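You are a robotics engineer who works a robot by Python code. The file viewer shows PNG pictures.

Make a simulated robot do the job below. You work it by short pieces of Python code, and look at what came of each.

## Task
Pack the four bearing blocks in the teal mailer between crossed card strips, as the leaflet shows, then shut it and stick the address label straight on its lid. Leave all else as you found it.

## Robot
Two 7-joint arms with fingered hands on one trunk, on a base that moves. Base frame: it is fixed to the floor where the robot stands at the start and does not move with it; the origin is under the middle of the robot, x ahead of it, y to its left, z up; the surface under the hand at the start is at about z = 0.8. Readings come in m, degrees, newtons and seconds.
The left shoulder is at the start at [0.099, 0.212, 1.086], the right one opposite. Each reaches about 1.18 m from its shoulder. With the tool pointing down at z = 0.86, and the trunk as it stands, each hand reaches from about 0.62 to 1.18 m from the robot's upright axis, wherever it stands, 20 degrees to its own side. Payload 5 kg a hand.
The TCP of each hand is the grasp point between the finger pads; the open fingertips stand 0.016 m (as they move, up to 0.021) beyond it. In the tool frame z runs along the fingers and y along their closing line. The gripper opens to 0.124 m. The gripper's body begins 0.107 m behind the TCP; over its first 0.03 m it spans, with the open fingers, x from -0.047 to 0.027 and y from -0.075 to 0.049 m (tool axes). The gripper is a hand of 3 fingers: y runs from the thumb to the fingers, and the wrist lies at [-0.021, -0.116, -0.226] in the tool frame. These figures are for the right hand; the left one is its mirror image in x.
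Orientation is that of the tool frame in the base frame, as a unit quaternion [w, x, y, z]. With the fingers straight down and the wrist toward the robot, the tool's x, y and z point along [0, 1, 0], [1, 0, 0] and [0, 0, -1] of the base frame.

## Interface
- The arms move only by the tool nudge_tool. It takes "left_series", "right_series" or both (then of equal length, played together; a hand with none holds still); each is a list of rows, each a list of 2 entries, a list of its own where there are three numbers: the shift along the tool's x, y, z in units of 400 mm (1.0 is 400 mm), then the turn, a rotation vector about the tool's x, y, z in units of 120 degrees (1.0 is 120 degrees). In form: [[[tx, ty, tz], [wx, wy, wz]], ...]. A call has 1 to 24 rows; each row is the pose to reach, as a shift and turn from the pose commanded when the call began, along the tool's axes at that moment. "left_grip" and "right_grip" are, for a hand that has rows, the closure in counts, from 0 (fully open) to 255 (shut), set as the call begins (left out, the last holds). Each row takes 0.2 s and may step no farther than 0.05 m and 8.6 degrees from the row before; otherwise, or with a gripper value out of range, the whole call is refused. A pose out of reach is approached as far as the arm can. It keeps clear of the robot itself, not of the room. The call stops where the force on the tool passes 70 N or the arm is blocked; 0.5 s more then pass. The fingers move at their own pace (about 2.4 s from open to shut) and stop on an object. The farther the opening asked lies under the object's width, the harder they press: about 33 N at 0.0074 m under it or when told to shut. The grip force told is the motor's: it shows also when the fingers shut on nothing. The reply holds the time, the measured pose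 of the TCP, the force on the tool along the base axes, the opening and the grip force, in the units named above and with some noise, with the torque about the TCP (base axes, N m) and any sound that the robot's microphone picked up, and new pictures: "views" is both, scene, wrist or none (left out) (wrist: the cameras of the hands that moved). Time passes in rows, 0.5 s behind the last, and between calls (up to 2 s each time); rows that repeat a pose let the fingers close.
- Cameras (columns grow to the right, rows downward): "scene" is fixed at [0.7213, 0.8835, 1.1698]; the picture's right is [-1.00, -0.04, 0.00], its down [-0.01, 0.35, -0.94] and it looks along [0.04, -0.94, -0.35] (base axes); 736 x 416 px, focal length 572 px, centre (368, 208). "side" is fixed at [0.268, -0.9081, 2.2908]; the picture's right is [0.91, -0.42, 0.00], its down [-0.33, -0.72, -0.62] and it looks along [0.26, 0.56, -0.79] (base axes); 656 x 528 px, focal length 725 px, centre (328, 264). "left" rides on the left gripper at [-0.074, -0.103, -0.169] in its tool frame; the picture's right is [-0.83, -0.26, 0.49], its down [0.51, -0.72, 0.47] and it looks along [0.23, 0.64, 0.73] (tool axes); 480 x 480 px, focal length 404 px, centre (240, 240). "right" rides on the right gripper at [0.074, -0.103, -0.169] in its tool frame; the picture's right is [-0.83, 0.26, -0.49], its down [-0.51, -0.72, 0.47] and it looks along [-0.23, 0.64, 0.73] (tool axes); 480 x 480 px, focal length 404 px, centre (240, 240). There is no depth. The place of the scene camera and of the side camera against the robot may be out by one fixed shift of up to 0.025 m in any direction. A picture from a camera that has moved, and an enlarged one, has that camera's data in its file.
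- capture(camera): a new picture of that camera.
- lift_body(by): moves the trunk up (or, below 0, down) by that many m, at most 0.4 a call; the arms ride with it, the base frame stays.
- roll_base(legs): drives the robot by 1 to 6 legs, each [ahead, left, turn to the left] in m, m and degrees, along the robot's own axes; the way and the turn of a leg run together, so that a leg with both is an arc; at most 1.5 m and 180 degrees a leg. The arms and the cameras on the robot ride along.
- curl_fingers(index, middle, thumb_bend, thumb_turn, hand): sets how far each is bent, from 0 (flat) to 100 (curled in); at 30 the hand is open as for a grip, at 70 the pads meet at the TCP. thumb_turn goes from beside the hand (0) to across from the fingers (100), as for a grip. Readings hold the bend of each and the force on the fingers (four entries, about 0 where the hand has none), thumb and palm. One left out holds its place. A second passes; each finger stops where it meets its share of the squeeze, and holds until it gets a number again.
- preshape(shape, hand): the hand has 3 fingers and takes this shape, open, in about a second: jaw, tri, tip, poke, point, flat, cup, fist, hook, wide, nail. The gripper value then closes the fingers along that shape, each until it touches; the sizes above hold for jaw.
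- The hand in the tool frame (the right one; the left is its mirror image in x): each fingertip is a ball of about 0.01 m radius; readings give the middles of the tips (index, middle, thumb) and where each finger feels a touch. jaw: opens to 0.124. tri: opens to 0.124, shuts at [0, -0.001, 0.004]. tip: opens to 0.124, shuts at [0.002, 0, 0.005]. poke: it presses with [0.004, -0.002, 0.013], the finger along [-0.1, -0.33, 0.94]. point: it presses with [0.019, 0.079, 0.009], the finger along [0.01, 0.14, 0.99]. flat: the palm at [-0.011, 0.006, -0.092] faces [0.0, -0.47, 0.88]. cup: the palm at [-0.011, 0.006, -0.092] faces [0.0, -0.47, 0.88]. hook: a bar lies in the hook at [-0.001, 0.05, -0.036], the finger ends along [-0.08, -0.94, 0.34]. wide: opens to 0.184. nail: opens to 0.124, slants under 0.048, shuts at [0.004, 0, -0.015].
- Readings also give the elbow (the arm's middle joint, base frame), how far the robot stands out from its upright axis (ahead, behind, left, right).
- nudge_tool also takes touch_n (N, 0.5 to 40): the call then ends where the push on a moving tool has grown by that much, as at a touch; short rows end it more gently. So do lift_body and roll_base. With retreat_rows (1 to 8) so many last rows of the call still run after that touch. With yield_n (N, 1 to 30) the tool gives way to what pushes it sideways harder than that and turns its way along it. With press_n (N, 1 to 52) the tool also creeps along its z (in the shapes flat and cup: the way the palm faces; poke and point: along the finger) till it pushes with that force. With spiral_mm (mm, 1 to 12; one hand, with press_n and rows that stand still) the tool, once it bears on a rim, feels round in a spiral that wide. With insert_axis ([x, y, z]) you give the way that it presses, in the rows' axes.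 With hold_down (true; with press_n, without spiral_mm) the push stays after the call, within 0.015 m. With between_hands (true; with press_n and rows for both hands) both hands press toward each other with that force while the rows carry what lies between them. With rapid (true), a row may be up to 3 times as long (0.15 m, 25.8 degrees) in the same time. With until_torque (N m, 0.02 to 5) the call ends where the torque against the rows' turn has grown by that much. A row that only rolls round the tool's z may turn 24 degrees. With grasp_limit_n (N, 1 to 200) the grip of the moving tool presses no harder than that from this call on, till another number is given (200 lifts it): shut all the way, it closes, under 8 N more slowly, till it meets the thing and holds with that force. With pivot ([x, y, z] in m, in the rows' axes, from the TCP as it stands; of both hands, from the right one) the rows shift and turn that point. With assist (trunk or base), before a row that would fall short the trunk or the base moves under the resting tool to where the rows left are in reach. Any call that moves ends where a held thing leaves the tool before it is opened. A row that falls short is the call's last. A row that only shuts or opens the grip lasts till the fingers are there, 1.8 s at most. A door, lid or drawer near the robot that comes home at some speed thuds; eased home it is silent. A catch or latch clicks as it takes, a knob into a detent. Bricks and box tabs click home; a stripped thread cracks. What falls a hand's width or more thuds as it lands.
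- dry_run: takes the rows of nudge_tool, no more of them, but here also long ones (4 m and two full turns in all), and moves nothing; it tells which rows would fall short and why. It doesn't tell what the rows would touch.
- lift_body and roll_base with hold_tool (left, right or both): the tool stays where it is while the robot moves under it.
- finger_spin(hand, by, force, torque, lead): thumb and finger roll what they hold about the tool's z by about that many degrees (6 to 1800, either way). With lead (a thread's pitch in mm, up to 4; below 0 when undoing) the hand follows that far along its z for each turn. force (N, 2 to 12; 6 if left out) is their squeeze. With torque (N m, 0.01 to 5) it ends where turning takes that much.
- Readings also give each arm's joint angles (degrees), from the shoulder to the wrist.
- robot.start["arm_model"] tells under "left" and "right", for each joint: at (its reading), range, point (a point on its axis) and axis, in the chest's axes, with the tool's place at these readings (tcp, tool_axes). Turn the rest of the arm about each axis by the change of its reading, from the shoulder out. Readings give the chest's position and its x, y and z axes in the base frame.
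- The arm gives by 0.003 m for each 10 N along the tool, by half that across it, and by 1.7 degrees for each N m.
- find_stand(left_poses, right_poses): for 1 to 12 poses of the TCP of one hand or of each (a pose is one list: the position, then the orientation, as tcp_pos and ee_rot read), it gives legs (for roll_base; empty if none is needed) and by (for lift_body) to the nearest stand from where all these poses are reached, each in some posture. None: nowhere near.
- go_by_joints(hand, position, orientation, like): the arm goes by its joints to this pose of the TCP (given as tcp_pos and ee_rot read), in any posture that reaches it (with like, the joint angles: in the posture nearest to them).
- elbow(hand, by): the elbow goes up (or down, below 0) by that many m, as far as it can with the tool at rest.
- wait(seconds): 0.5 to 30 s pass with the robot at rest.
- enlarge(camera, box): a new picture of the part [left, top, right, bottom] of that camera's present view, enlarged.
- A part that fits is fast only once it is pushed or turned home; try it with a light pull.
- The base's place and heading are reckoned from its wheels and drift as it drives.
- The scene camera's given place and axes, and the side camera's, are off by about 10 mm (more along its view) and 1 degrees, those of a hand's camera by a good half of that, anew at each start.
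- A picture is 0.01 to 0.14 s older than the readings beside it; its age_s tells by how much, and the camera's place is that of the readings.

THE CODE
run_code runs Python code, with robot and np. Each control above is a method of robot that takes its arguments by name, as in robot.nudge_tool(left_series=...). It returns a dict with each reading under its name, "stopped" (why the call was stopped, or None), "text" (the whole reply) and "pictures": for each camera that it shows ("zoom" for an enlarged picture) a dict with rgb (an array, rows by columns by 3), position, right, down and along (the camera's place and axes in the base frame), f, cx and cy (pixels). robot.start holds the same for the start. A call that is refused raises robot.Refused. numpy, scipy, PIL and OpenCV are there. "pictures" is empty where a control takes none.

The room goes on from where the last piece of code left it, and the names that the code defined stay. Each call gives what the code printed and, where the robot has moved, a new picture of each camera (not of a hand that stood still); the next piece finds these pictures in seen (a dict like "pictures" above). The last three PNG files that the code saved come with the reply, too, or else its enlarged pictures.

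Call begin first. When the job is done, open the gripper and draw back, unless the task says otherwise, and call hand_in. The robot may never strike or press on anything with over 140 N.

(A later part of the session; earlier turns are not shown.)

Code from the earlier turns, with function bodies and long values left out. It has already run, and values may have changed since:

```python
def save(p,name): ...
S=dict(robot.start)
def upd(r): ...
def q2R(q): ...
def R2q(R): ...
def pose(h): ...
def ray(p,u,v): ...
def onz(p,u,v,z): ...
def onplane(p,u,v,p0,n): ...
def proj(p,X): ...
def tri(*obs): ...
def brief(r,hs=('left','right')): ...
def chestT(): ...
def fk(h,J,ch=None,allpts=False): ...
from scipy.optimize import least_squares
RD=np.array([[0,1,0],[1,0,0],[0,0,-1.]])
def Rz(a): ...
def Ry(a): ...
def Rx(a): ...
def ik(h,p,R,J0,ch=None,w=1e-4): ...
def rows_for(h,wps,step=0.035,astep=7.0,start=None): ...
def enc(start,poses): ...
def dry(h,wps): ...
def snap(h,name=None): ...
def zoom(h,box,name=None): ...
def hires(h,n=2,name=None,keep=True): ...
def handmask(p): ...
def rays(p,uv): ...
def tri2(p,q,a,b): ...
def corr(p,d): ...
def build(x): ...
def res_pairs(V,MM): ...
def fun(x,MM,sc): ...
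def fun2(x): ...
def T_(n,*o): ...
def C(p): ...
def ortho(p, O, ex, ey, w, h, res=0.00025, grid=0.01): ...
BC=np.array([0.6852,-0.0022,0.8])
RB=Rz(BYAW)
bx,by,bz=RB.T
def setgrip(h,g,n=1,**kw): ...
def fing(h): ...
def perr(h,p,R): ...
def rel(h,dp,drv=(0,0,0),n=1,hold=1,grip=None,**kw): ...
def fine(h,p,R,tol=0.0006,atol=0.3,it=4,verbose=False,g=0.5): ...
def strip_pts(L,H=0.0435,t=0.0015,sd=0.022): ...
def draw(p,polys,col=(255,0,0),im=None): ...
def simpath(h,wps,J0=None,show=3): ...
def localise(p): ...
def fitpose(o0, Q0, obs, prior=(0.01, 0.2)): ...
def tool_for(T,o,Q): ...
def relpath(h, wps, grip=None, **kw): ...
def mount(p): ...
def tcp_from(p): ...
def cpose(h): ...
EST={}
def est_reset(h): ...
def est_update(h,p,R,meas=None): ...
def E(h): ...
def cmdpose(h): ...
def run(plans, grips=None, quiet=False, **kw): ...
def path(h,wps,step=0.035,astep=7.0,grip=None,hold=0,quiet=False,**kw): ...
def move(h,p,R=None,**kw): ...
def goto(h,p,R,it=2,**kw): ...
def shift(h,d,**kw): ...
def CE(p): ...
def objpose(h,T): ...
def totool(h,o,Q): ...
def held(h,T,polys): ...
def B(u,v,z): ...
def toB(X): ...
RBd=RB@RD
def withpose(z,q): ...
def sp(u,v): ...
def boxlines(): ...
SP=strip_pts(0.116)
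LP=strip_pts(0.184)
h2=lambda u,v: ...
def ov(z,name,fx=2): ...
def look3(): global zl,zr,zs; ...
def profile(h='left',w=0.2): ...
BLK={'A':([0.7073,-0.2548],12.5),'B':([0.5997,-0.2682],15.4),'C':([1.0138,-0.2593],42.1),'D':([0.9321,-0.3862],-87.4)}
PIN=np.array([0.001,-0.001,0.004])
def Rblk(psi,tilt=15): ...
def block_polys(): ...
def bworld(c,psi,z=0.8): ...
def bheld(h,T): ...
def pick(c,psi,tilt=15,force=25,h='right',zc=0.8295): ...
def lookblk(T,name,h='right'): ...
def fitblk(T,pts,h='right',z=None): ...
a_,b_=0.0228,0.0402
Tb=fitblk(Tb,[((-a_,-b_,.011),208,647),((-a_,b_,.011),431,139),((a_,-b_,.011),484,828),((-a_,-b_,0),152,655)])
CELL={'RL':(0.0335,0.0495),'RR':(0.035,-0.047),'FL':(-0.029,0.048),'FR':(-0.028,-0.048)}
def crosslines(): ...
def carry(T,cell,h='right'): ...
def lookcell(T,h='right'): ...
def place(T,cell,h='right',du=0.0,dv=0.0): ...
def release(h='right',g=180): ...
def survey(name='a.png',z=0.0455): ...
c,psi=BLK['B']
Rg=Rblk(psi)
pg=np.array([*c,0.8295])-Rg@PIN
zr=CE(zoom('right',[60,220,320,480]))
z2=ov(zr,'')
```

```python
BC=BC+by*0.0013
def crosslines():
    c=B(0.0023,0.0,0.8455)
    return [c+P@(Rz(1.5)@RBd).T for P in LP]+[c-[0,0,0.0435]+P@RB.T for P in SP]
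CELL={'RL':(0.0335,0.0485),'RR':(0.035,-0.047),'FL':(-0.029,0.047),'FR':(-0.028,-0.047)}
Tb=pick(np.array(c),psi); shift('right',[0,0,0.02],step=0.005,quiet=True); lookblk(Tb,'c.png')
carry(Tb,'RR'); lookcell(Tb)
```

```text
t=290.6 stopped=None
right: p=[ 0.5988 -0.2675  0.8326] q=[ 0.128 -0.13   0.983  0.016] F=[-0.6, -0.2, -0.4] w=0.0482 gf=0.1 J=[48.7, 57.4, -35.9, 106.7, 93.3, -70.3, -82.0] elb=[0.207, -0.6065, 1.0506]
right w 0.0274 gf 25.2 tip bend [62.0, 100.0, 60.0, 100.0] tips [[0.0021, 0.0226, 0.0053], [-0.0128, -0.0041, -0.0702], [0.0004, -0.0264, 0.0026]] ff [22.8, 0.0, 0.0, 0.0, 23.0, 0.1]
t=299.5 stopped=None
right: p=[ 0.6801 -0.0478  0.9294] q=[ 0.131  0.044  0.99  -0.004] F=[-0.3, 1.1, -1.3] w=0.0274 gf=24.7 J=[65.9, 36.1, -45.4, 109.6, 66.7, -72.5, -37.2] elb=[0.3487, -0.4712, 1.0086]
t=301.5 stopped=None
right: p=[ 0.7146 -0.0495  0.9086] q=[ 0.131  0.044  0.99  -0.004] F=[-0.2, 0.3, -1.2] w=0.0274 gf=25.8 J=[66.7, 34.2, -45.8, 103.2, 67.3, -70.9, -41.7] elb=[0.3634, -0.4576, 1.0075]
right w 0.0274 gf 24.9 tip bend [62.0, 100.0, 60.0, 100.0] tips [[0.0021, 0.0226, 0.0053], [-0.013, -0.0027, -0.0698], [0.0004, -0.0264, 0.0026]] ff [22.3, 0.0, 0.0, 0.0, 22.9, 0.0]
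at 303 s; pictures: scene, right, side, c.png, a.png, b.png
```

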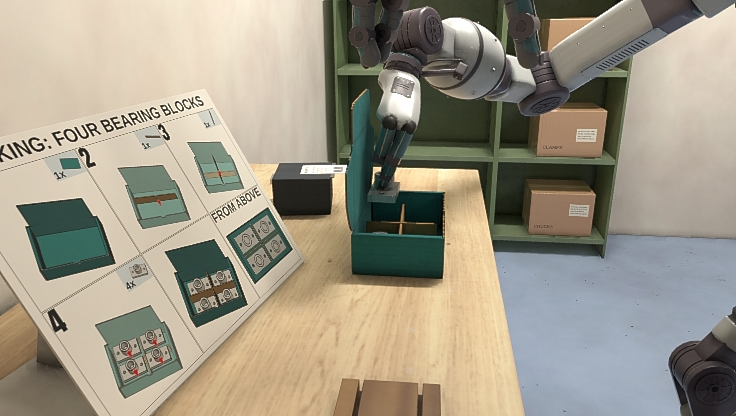

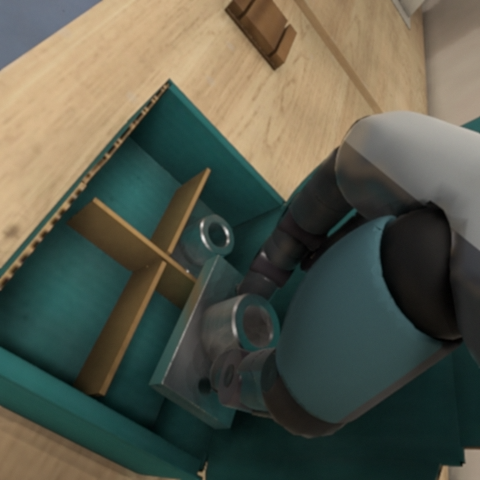

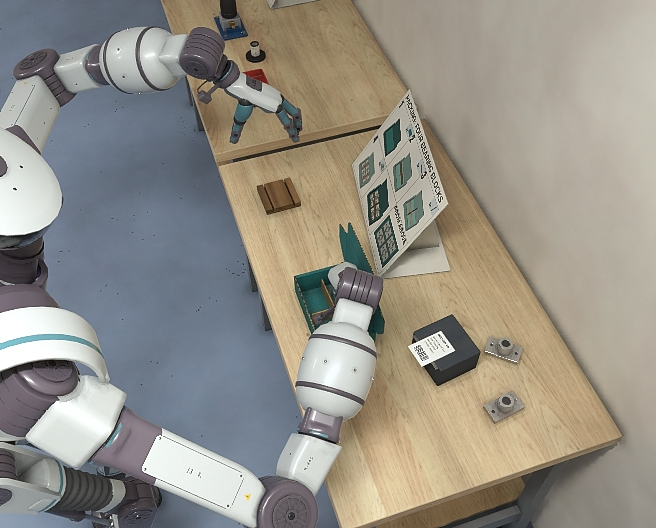

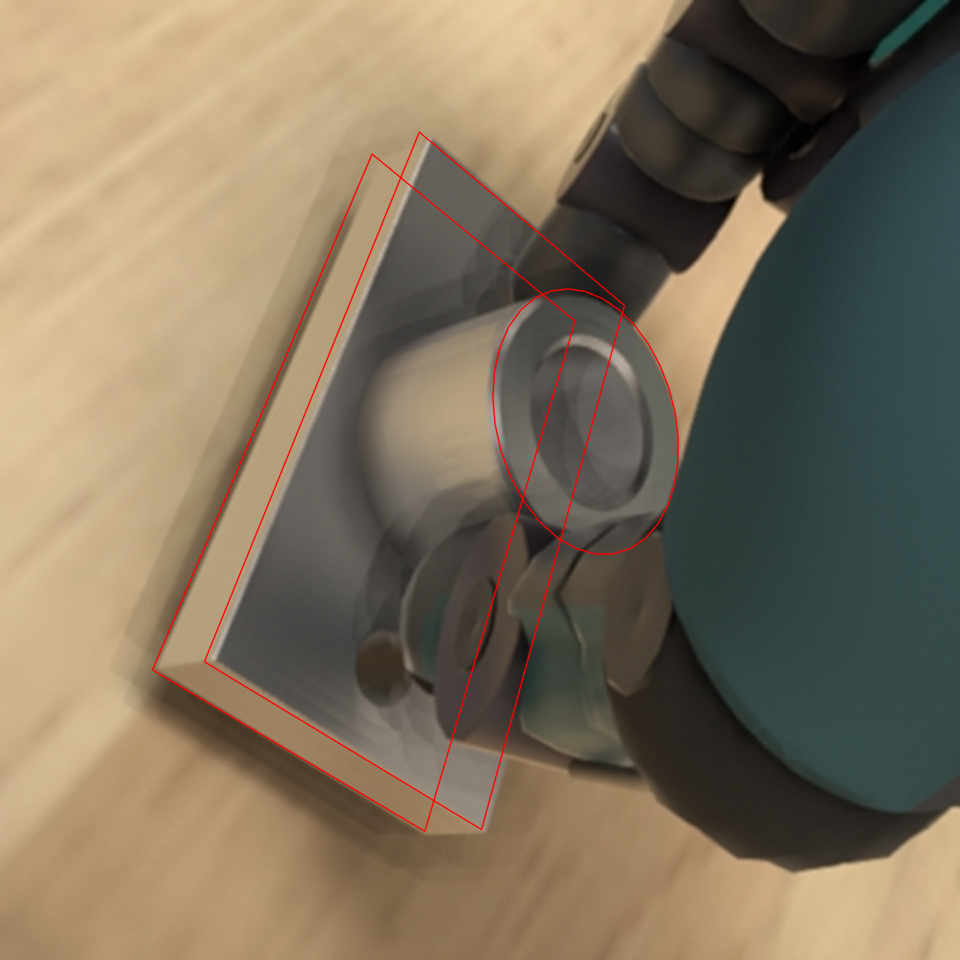

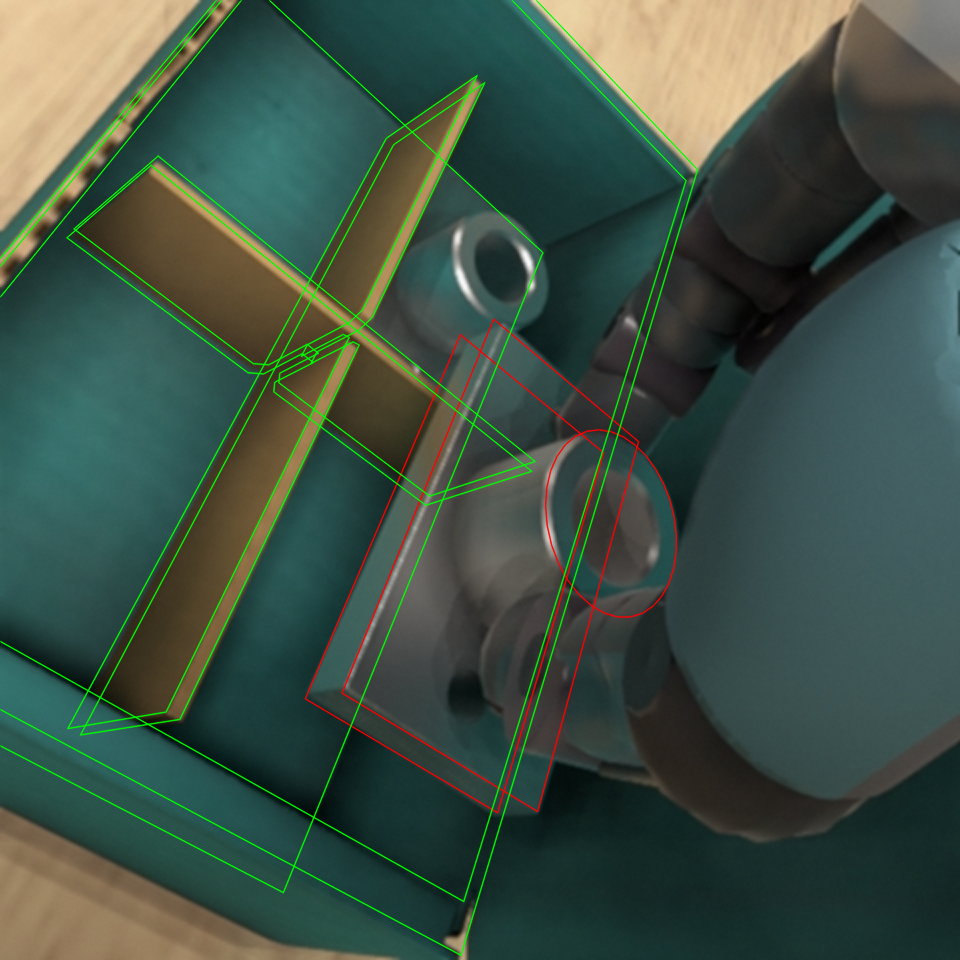

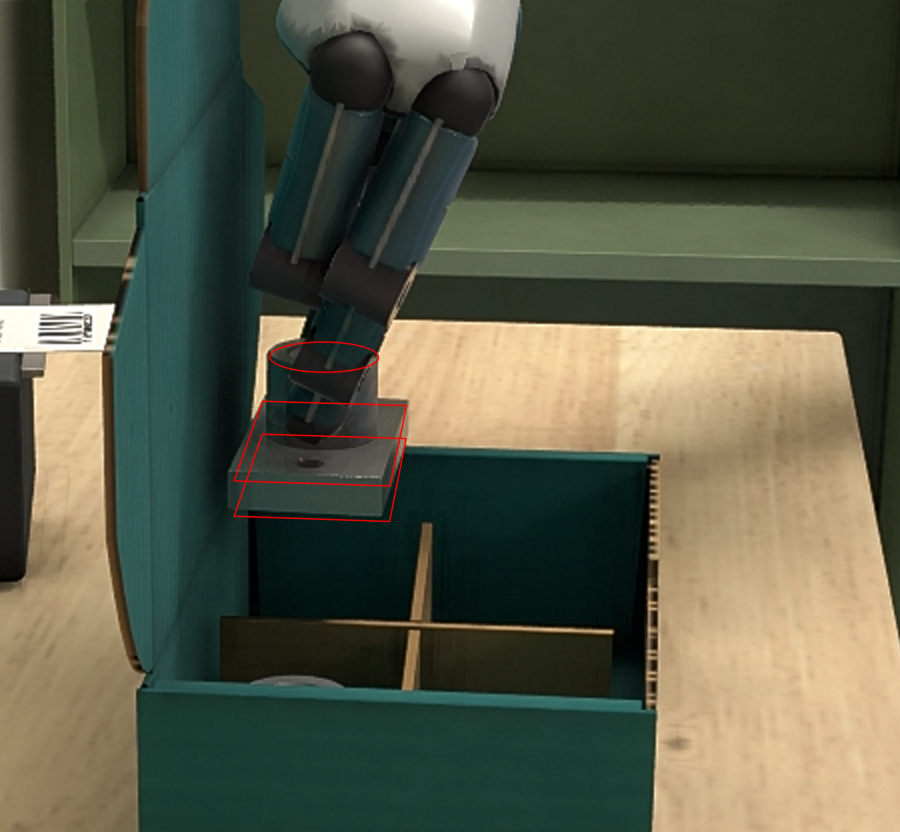

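```python
if place(Tb,'RR',du=-0.001):
    release(g=182)
    z=CE(zoom('right',[0,140,340,480])); save(ov(z,''),'c.png')
    move('right',[0.68,-0.25,1.02],Rz(60)@RD,quiet=True)
    for k,dpsi,tl in(('D',0,0),('D',0,10),('C',-180,0),('C',0,0),('C',0,15)):
        c,psi=BLK[k]; Rg=Rblk(psi+dpsi,tl); pg=np.array([*c,0.8295])-Rg@PIN
        J,e=ik('right',pg,Rg,S['right_joint angles']); print(k,dpsi,tl,J.round(0),round(e,4))
        print(robot.find_stand(right_poses=[list(map(float,pg))+R2q(Rg)])['text'])
```

```text
t=308.1 stopped=None
right: p=[ 0.7147 -0.0501  0.8463] q=[ 0.132  0.048  0.99  -0.004] F=[0.5, -1.0, -0.9] w=0.0271 gf=25.2 J=[62.7, 33.7, -47.1, 100.4, 64.8, -66.2, -44.7] elb=[0.3429, -0.4549, 0.9846]
t=310.5 stopped=stopped in row 8 (right hand): the force on the tool changed by as much as was asked; the commanded pose now lies on the row's line, as far along as the tool got
right: p=[ 0.714  -0.0509  0.8346] q=[ 0.133  0.048  0.99  -0.004] F=[0.7, -0.1, 0.1] w=0.0271 gf=25.0 J=[62.2, 33.6, -47.3, 99.7, 64.6, -65.5, -45.3] elb=[0.3409, -0.4543, 0.9852]
landed [ 0.0339 -0.0476  0.801 ]
right w 0.0359 gf 0.1 tip bend [59.0, 100.0, 58.0, 100.0] tips [[0.0022, 0.0261, 0.0048], [-0.0128, -0.003, -0.0716], [0.0003, -0.0292, 0.0027]] ff [0.0, 0.1, 0.0, 0.0, 1.4, 0.0]
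t=315.5 stopped=None
right: p=[ 0.6933 -0.0474  0.9482] q=[ 0.133  0.048  0.99  -0.005] F=[-0.8, 0.1, -0.6] w=0.0375 gf=0.0 J=[67.8, 35.1, -44.7, 108.2, 67.4, -74.0, -37.1] elb=[0.3664, -0.4663, 1.0167]
D 0 0 [ 71.  35. -37.  64.  43. -59.  10.] 0.0
legs: [[0.075, -0.075, 0.0]]
by: 0.0
D 0 10 [ 73.  35. -42.  67.  34. -61.  15.] 0.0
legs: [[0.075, 0.0, 0.0]]
by: 0.0
C -180 0 [ 87.  14. -53.  39.  17. -74.  72.] 0.0
legs: [[0.15, 0.0, 0.0]]
by: -0.1
C 0 0 [  99.   10.  -63.    9.   88.  -85. -137.] 0.0967
legs: [[0.3, -0.075, 0.0]]
by: -0.1
C 0 15 [  97.   12.  -52.    9.   87.  -83. -145.] 0.0735
legs: [[0.3, -0.15, 0.0]]
by: 0.0
at 319 s; pictures: scene, right, side, c.png
```

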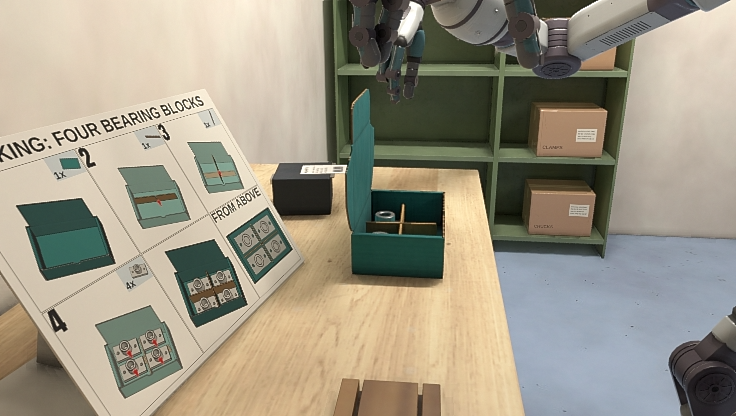

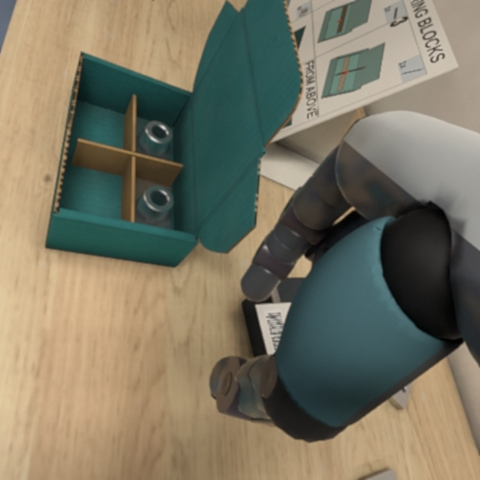

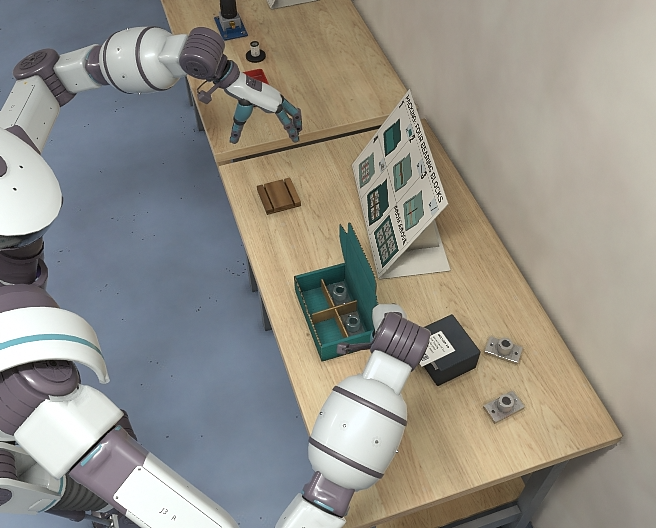

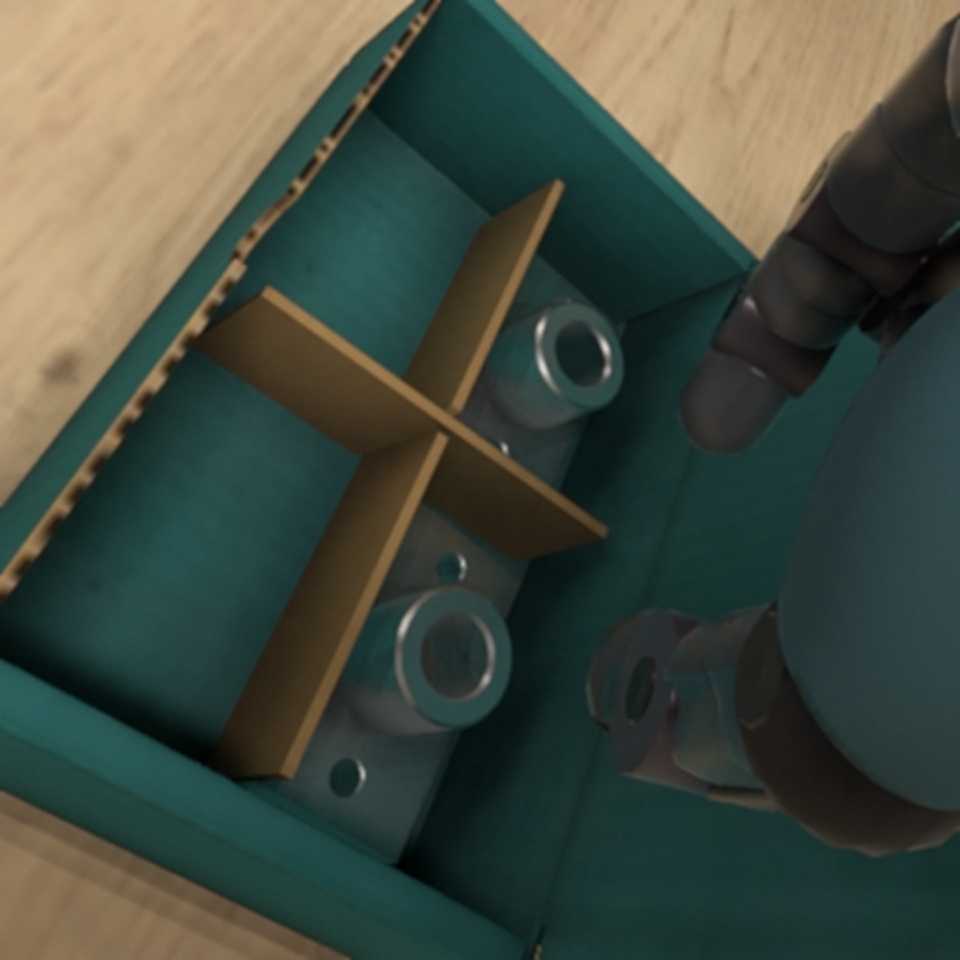

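```python
q=survey()
c,psi=BLK['D']; Rg=Rblk(psi,0); pg=np.array([*c,0.8295])-Rg@PIN
path('right',[([0.72,-0.33,1.02],Rz(40)@RD),(pg+[0,0,0.15],Rg)],grip=150,quiet=True)
goto('right',pg+[0,0,0.05],Rg); fing('right')
zr=CE(zoom('right',[60,220,320,480])); z2=ov(zr,''); save(draw(z2,bworld(c,psi)),'b.png')
```

```text
n 522 inl 433 tcp true-read mm [-0.7829  0.3131  0.5902] rot deg [-0.013   0.1953  0.019 ]
t=330.1 stopped=None
right: p=[ 0.9339 -0.3871  0.885 ] q=[-0.001  0.69   0.724 -0.001] F=[0.0, -0.3, 0.3] w=0.0496 gf=0.2 J=[73.2, 36.4, -35.8, 67.3, 44.1, -63.7, 10.2] elb=[0.384, -0.4775, 1.0571]
right w 0.0496 gf 0.0 tip bend [53.0, 93.0, 55.0, 100.0] tips [[0.0004, 0.0346, 0.0047], [-0.0133, -0.0048, -0.0567], [0.0, -0.0357, 0.003]] ff [0.0, 0.0, 0.1, 0.1, 0.0, 0.0]
at 331 s; pictures: scene, right, side, a.png, b.png
```

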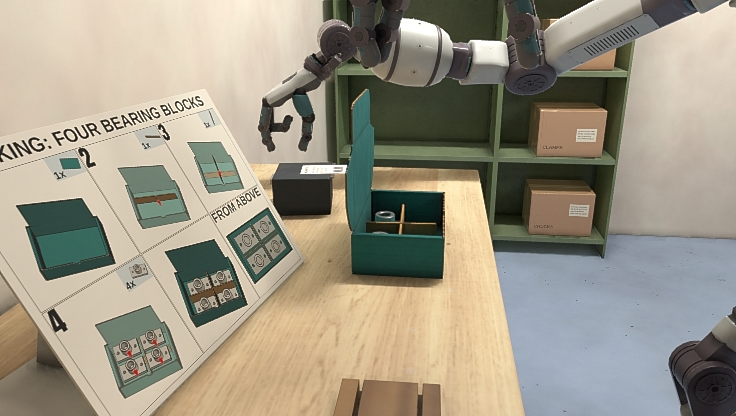

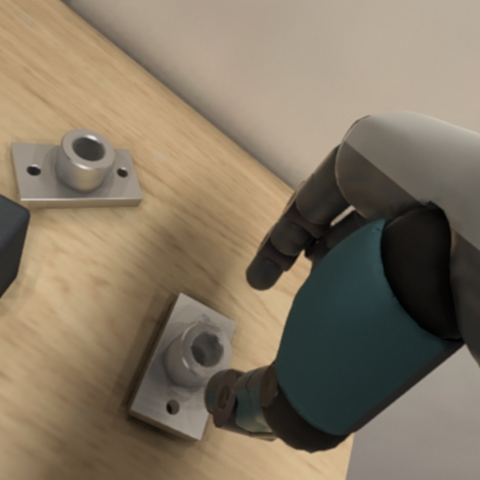

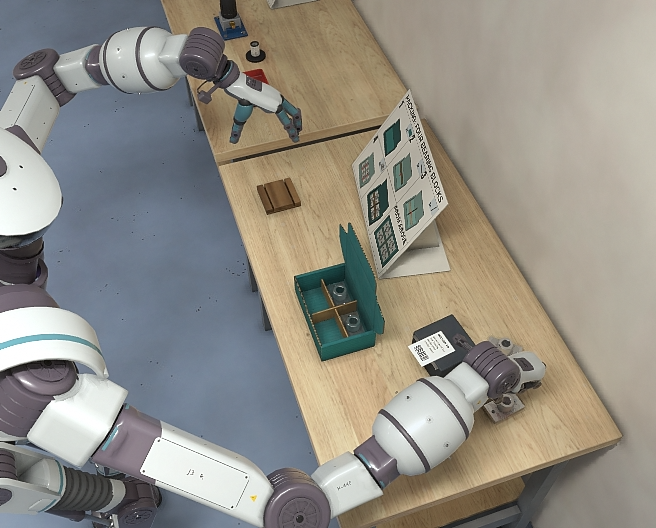

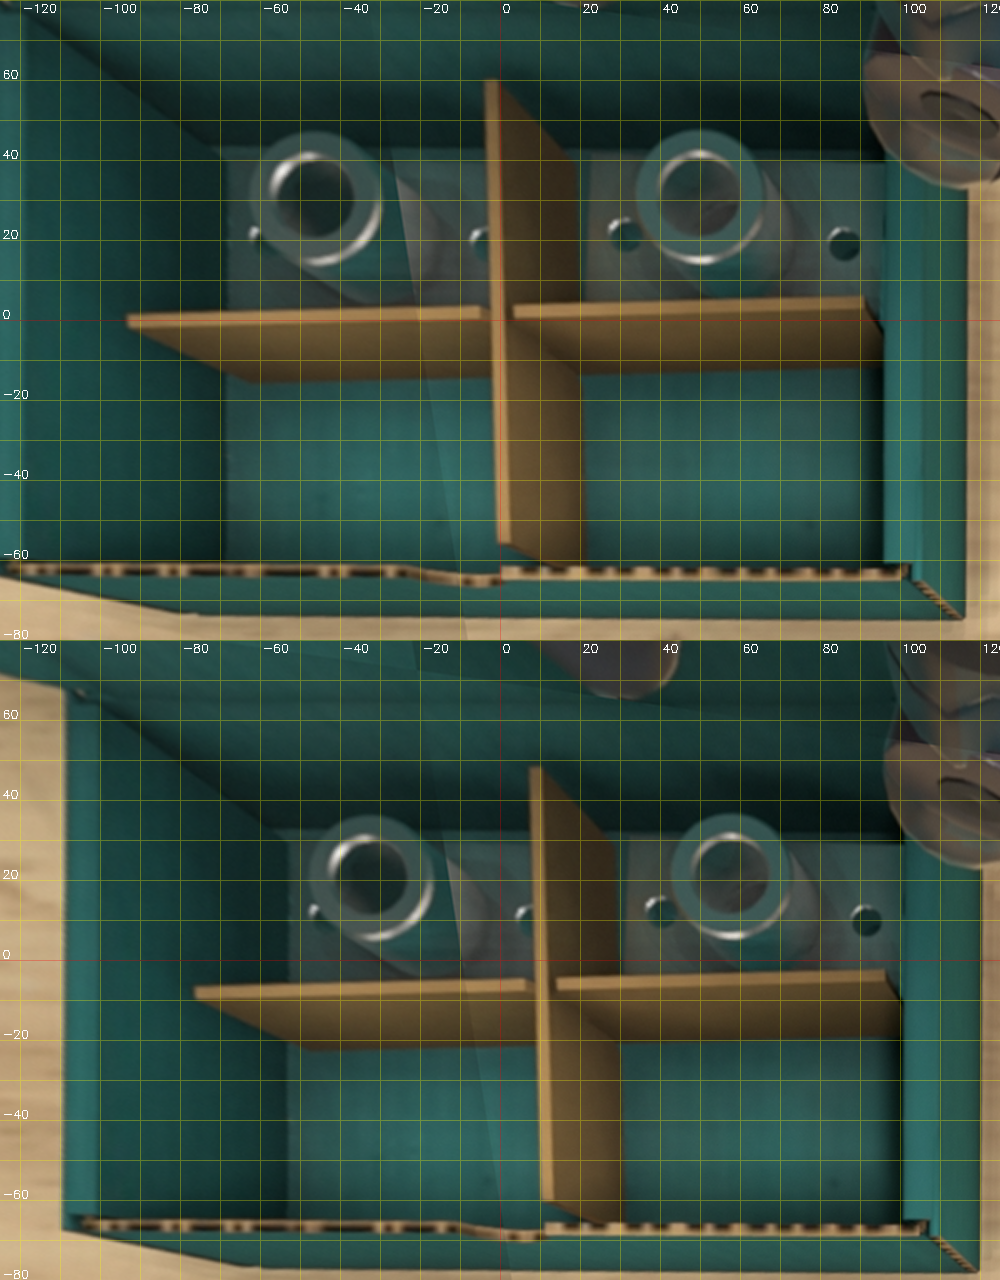

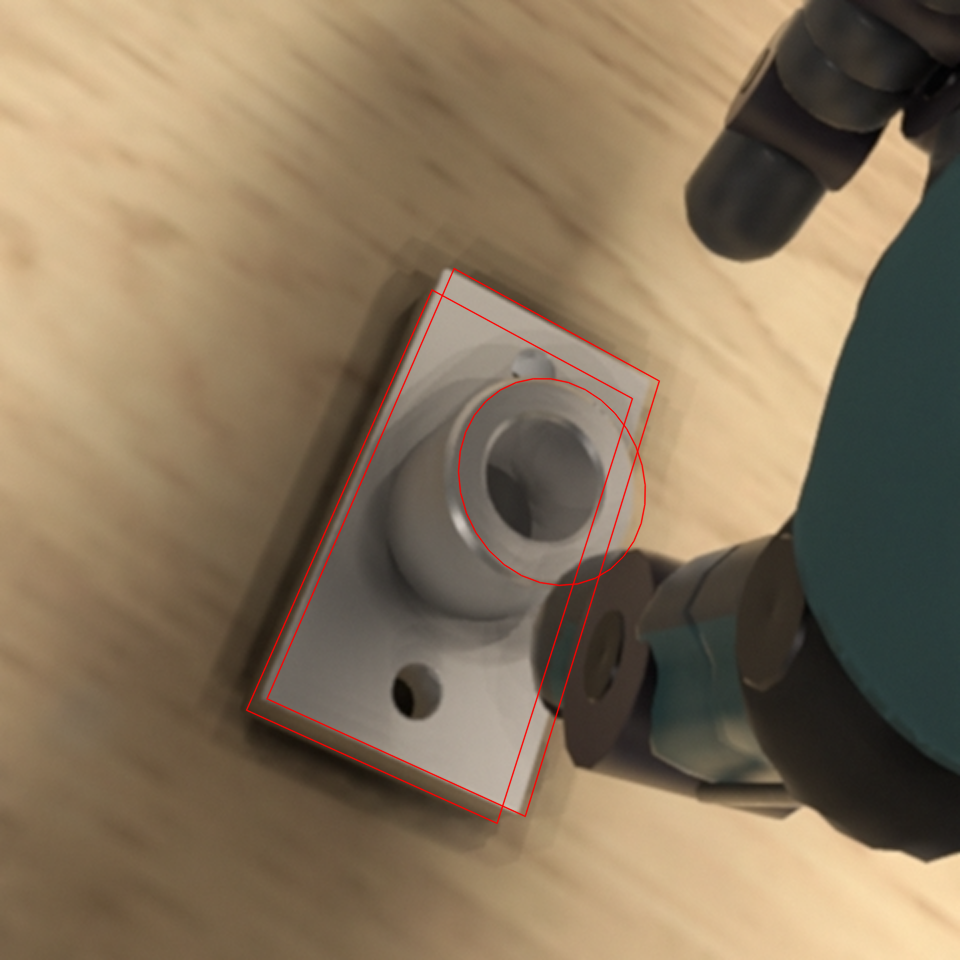

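```python
Tb=pick(np.array(c)+[0.0002,0.0013],psi,tilt=0); shift('right',[0,0,0.02],step=0.005,quiet=True); lookblk(Tb,'c.png')
shift('right',[0,0,0.10],step=0.025,quiet=True)
move('right',[0.70,-0.36,0.95],Rz(60)@RD,step=0.025,astep=5,quiet=True)
carry(Tb,'FL'); lookcell(Tb)
```

```text
t=335.8 stopped=None
right: p=[ 0.9338 -0.3855  0.8341] q=[0.003 0.693 0.721 0.003] F=[-0.6, 1.0, 0.7] w=0.0496 gf=0.1 J=[70.4, 35.1, -35.8, 64.9, 42.4, -59.0, 10.1] elb=[0.3769, -0.4711, 1.0371]
right w 0.0287 gf 25.1 tip bend [61.0, 100.0, 60.0, 100.0] tips [[0.0019, 0.0227, 0.0047], [-0.0118, -0.0039, -0.0713], [-0.0005, -0.0248, 0.0036]] ff [22.4, 0.1, 0.0, 0.1, 22.9, 0.0]
t=349.5 stopped=None
right: p=[0.6622 0.052  0.9293] q=[ 0.     0.047  0.999 -0.002] F=[0.0, 0.3, -1.5] w=0.0278 gf=24.8 J=[70.5, 24.4, -48.6, 100.6, 71.2, -80.5, -28.2] elb=[0.4052, -0.3825, 1.0]
t=350.7 stopped=None
right: p=[0.6621 0.0503 0.9079] q=[ 0.     0.047  0.999 -0.001] F=[0.5, 0.2, -1.7] w=0.0278 gf=25.5 J=[69.1, 24.6, -49.0, 99.8, 70.5, -79.1, -29.7] elb=[0.397, -0.3875, 0.9956]
right w 0.0278 gf 24.9 tip bend [61.0, 100.0, 60.0, 100.0] tips [[0.0018, 0.023, 0.0048], [-0.012, -0.0027, -0.0708], [0.001, -0.0238, 0.0031]] ff [22.3, 0.0, 0.0, 0.0, 22.6, 0.0]
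at 352 s; pictures: scene, right, side, c.png, a.png, b.png
```

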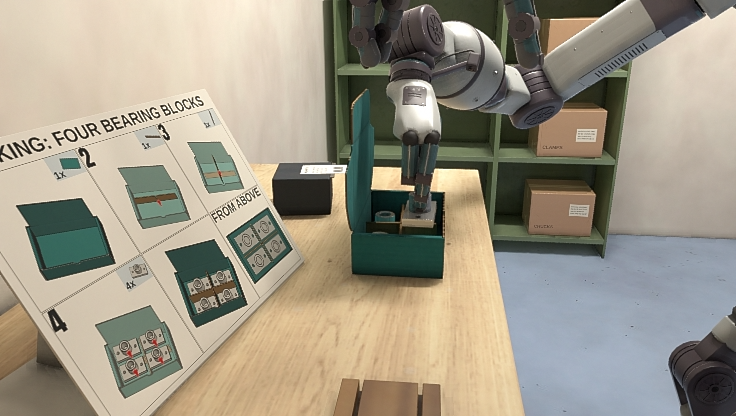

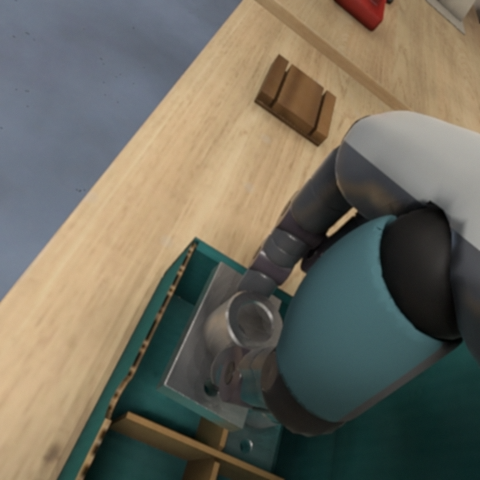

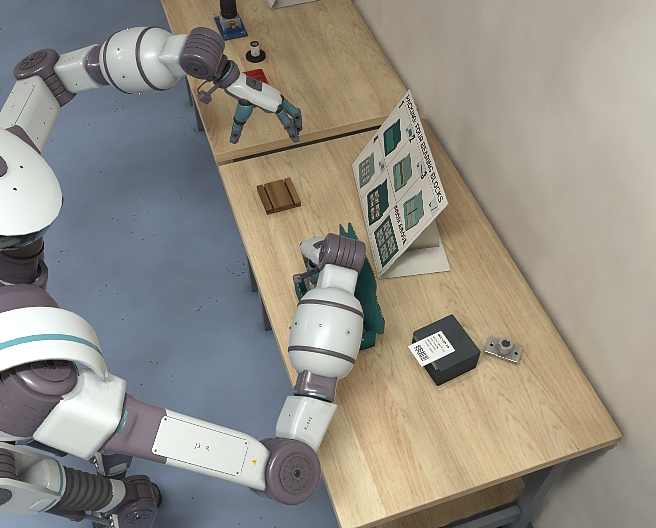

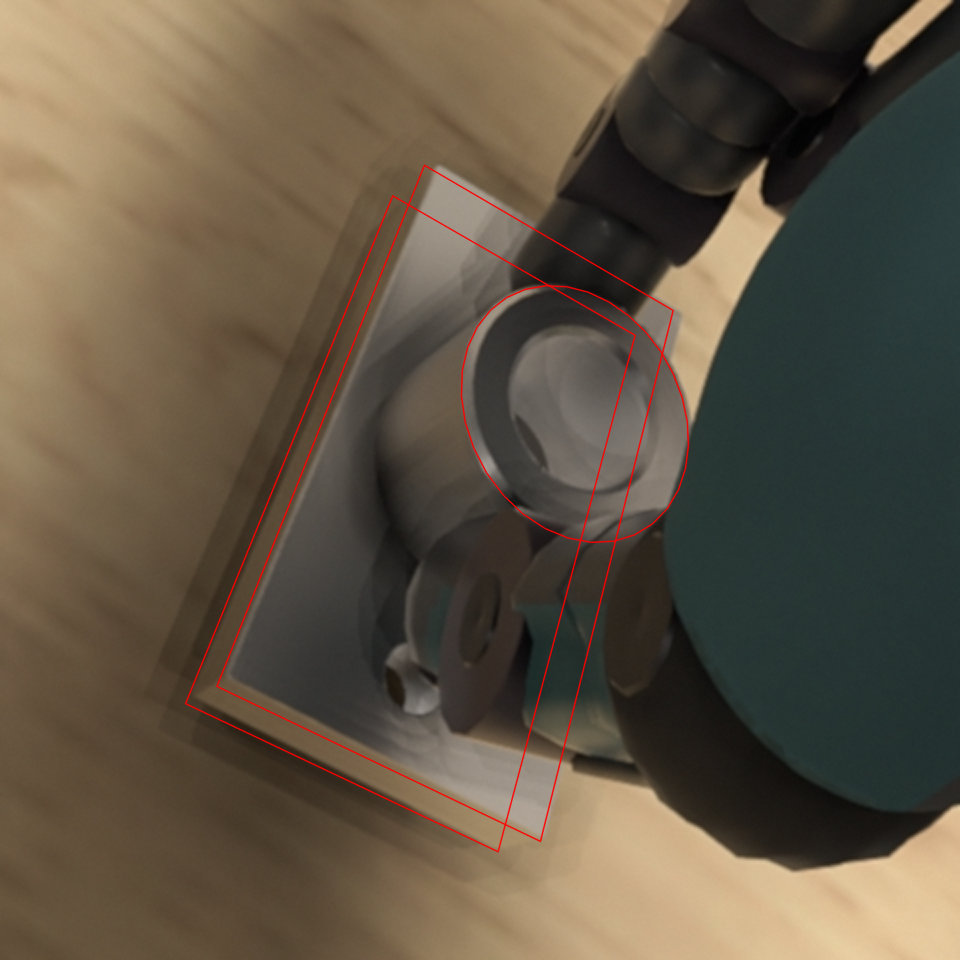

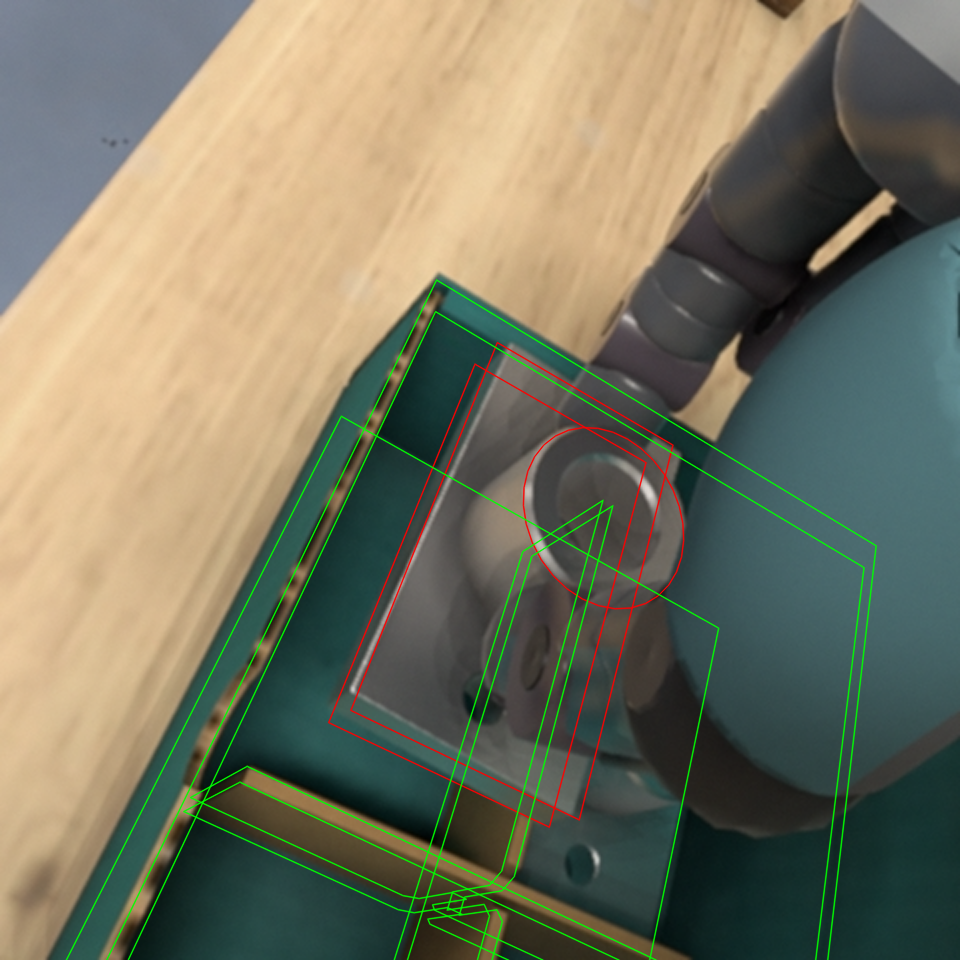

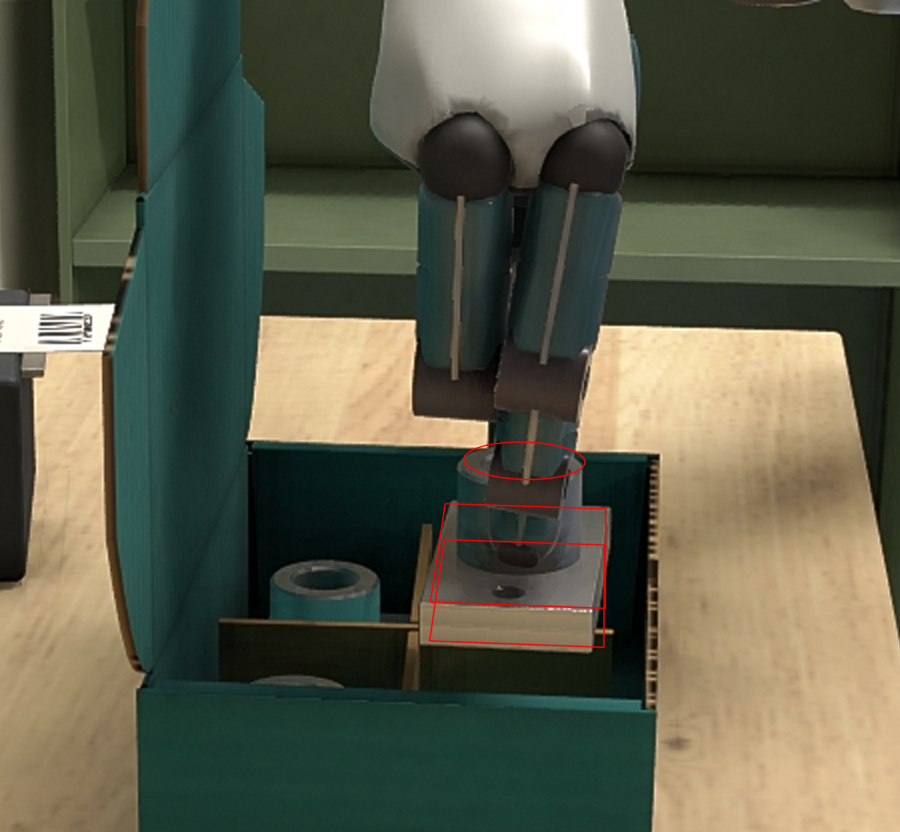

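```python
z=CE(zoom('right',[40,140,380,480]))
Tb=fitblk(Tb,[((-a_,-b_,.011),351,690),((-a_,b_,.011),511,345),((a_,-b_,.011),577,812),((a_,b_,.011),682,453)],z=z)
p4,R4=tool_for(Tb,B(-0.029,0.0475,0.870),Rz(0.8)@RB); goto('right',p4,R4,quiet=True)
if place(Tb,'FL',dv=0.0005):
    release(g=182)
    z=CE(zoom('right',[0,140,340,480])); save(ov(z,''),'c.png')
```

```text
blk fit [0.9986 1.2867] -2.835780294730016 [ 0.9  1.   0.8 -1.4 -1.6  0.7  0.3 -0.9]
t=358.5 stopped=None
right: p=[0.6631 0.0477 0.8456] q=[ 0.     0.021  1.    -0.001] F=[0.0, -0.9, -0.7] w=0.0278 gf=25.5 J=[66.0, 24.3, -50.5, 95.8, 70.3, -75.9, -37.0] elb=[0.3836, -0.3815, 0.9779]
t=360.7 stopped=stopped in row 8 (right hand): the force on the tool changed by as much as was asked; the commanded pose now lies on the row's line, as far along as the tool got
right: p=[0.6604 0.0478 0.8364] q=[0.    0.021 1.    0.   ] F=[0.3, 0.1, 0.0] w=0.0278 gf=24.5 J=[65.4, 24.2, -50.6, 95.4, 70.0, -75.2, -37.6] elb=[0.3801, -0.383, 0.9737]
landed [-0.03    0.0463  0.8029]
right w 0.035 gf 0.0 tip bend [58.0, 97.0, 58.0, 100.0] tips [[0.0023, 0.0266, 0.0046], [-0.0134, -0.0027, -0.0649], [0.0011, -0.0289, 0.0027]] ff [0.0, 0.0, 0.1, 0.0, 0.0, 0.1]
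t=366.5 stopped=None
right: p=[0.642  0.0504 0.9493] q=[ 0.001  0.021  1.    -0.001] F=[-0.1, -0.5, 0.1] w=0.0353 gf=0.0 J=[70.9, 24.9, -47.9, 103.6, 73.1, -82.8, -28.4] elb=[0.4076, -0.3897, 1.0091]
at 367 s; pictures: scene, right, side, c.png
```

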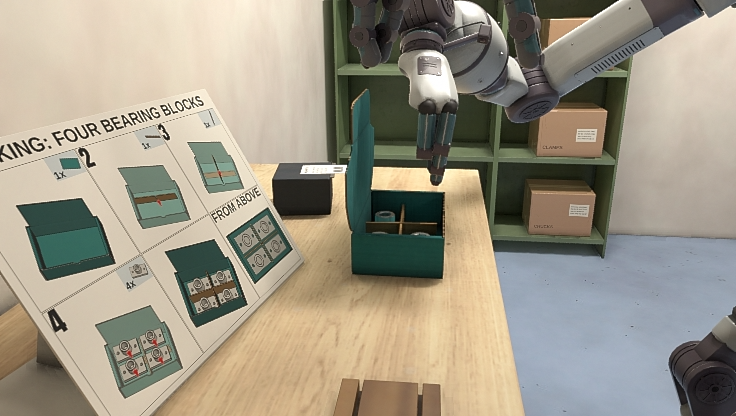

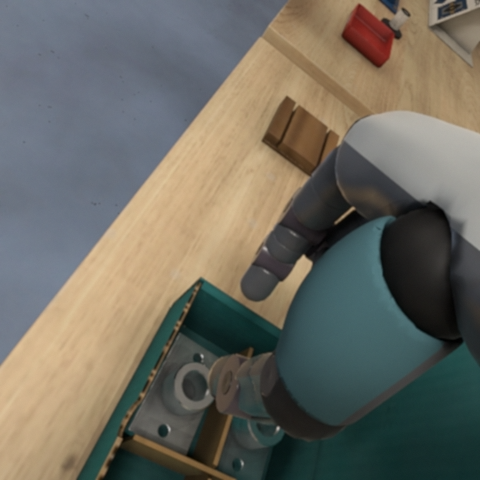

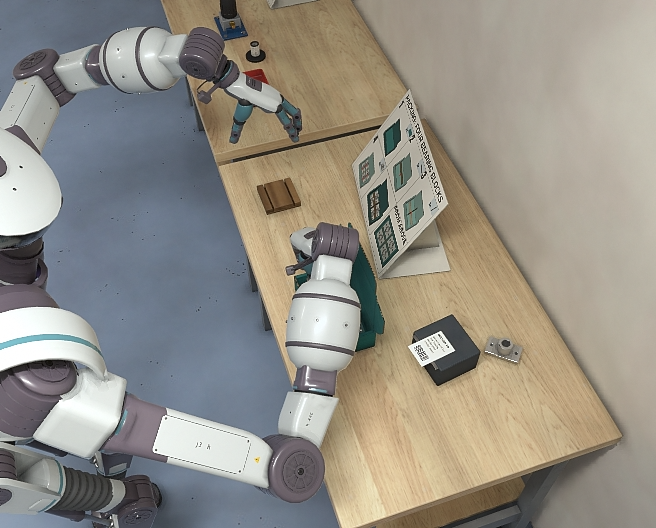

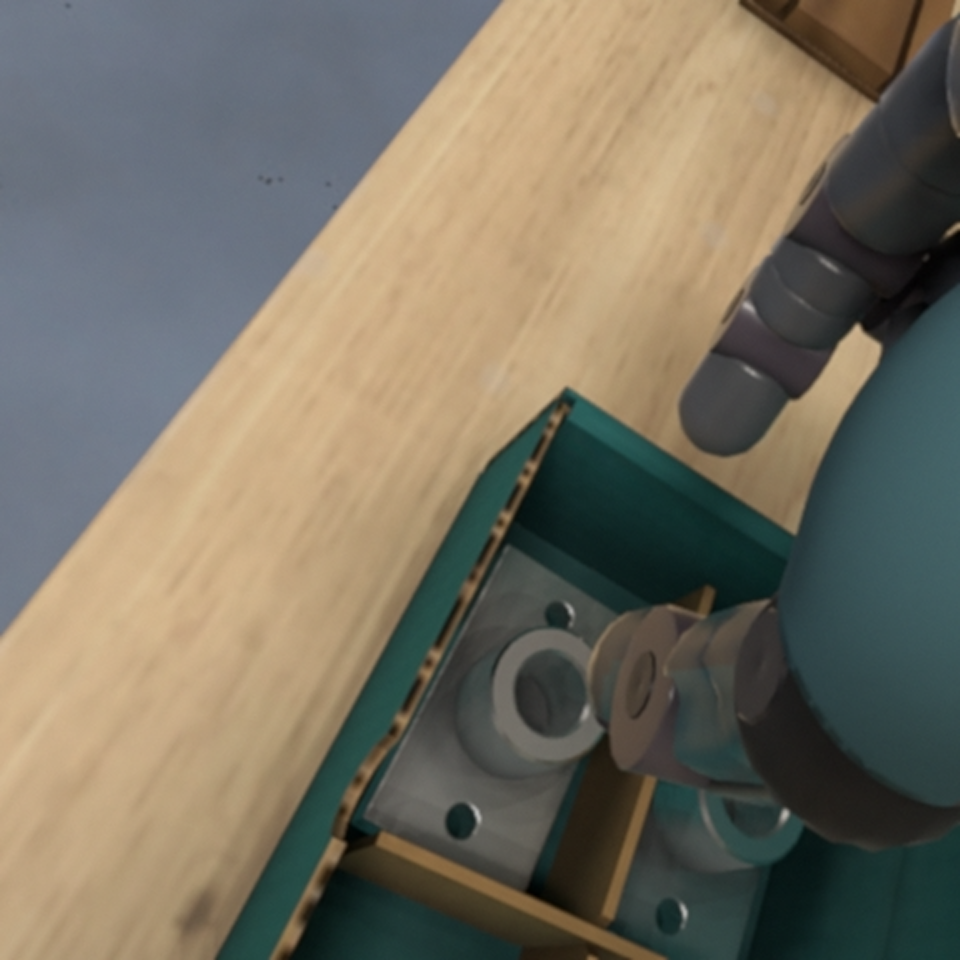

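```python
q=survey()
c,psi=BLK['C']; psi-=180; Rg=Rblk(psi,0); pg=np.array([*c,0.8295])-Rg@PIN
wps=[([0.72,-0.33,1.02],Rz(30)@RD),([0.92,-0.33,1.02],Rz(-20)@RD),(pg+[0,0,0.15],Rg)]
dry('right',wps+[(pg,Rg)])
path('right',wps,grip=150)
goto('right',pg+[0,0,0.05],Rg,step=0.02); fing('right')
zr=CE(zoom('right',[60,220,320,480])); z2=ov(zr,''); save(draw(z2,bworld(c,psi)),'b.png')
```

```text
n 519 inl 426 tcp true-read mm [-0.9706 -1.2541 -0.5566] rot deg [-0.1415  0.01   -0.0499]
every row is in reach
right fingertips at the last pose, as now bent (base frame): [[1.034, -0.278, 0.827], [1.003, -0.265, 0.889], [0.995, -0.237, 0.829]]
t=378.2 stopped=None
right: p=[ 1.0127 -0.2601  0.9819] q=[-0.002  0.933  0.359  0.   ] F=[0.0, 0.4, 0.2] w=0.048 gf=0.1 J=[89.9, 14.6, -41.0, 49.9, 10.8, -88.0, 63.7] elb=[0.5018, -0.3083, 1.1282]
t=379.7 stopped=None
right: p=[ 1.0153 -0.2601  0.8847] q=[-0.001  0.933  0.359  0.   ] F=[0.2, -0.9, 0.0] w=0.048 gf=0.1 J=[85.5, 12.7, -41.1, 44.1, 8.1, -79.8, 66.2] elb=[0.4894, -0.2933, 1.0937]
right w 0.048 gf 0.1 tip bend [53.0, 93.0, 56.0, 100.0] tips [[0.0003, 0.0352, 0.0054], [-0.0122, -0.0043, -0.0569], [0.0005, -0.0359, 0.003]] ff [0.0, 0.0, 0.0, 0.0, 0.0, 0.0]
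at 381 s; pictures: scene, right, side, a.png, b.png
```

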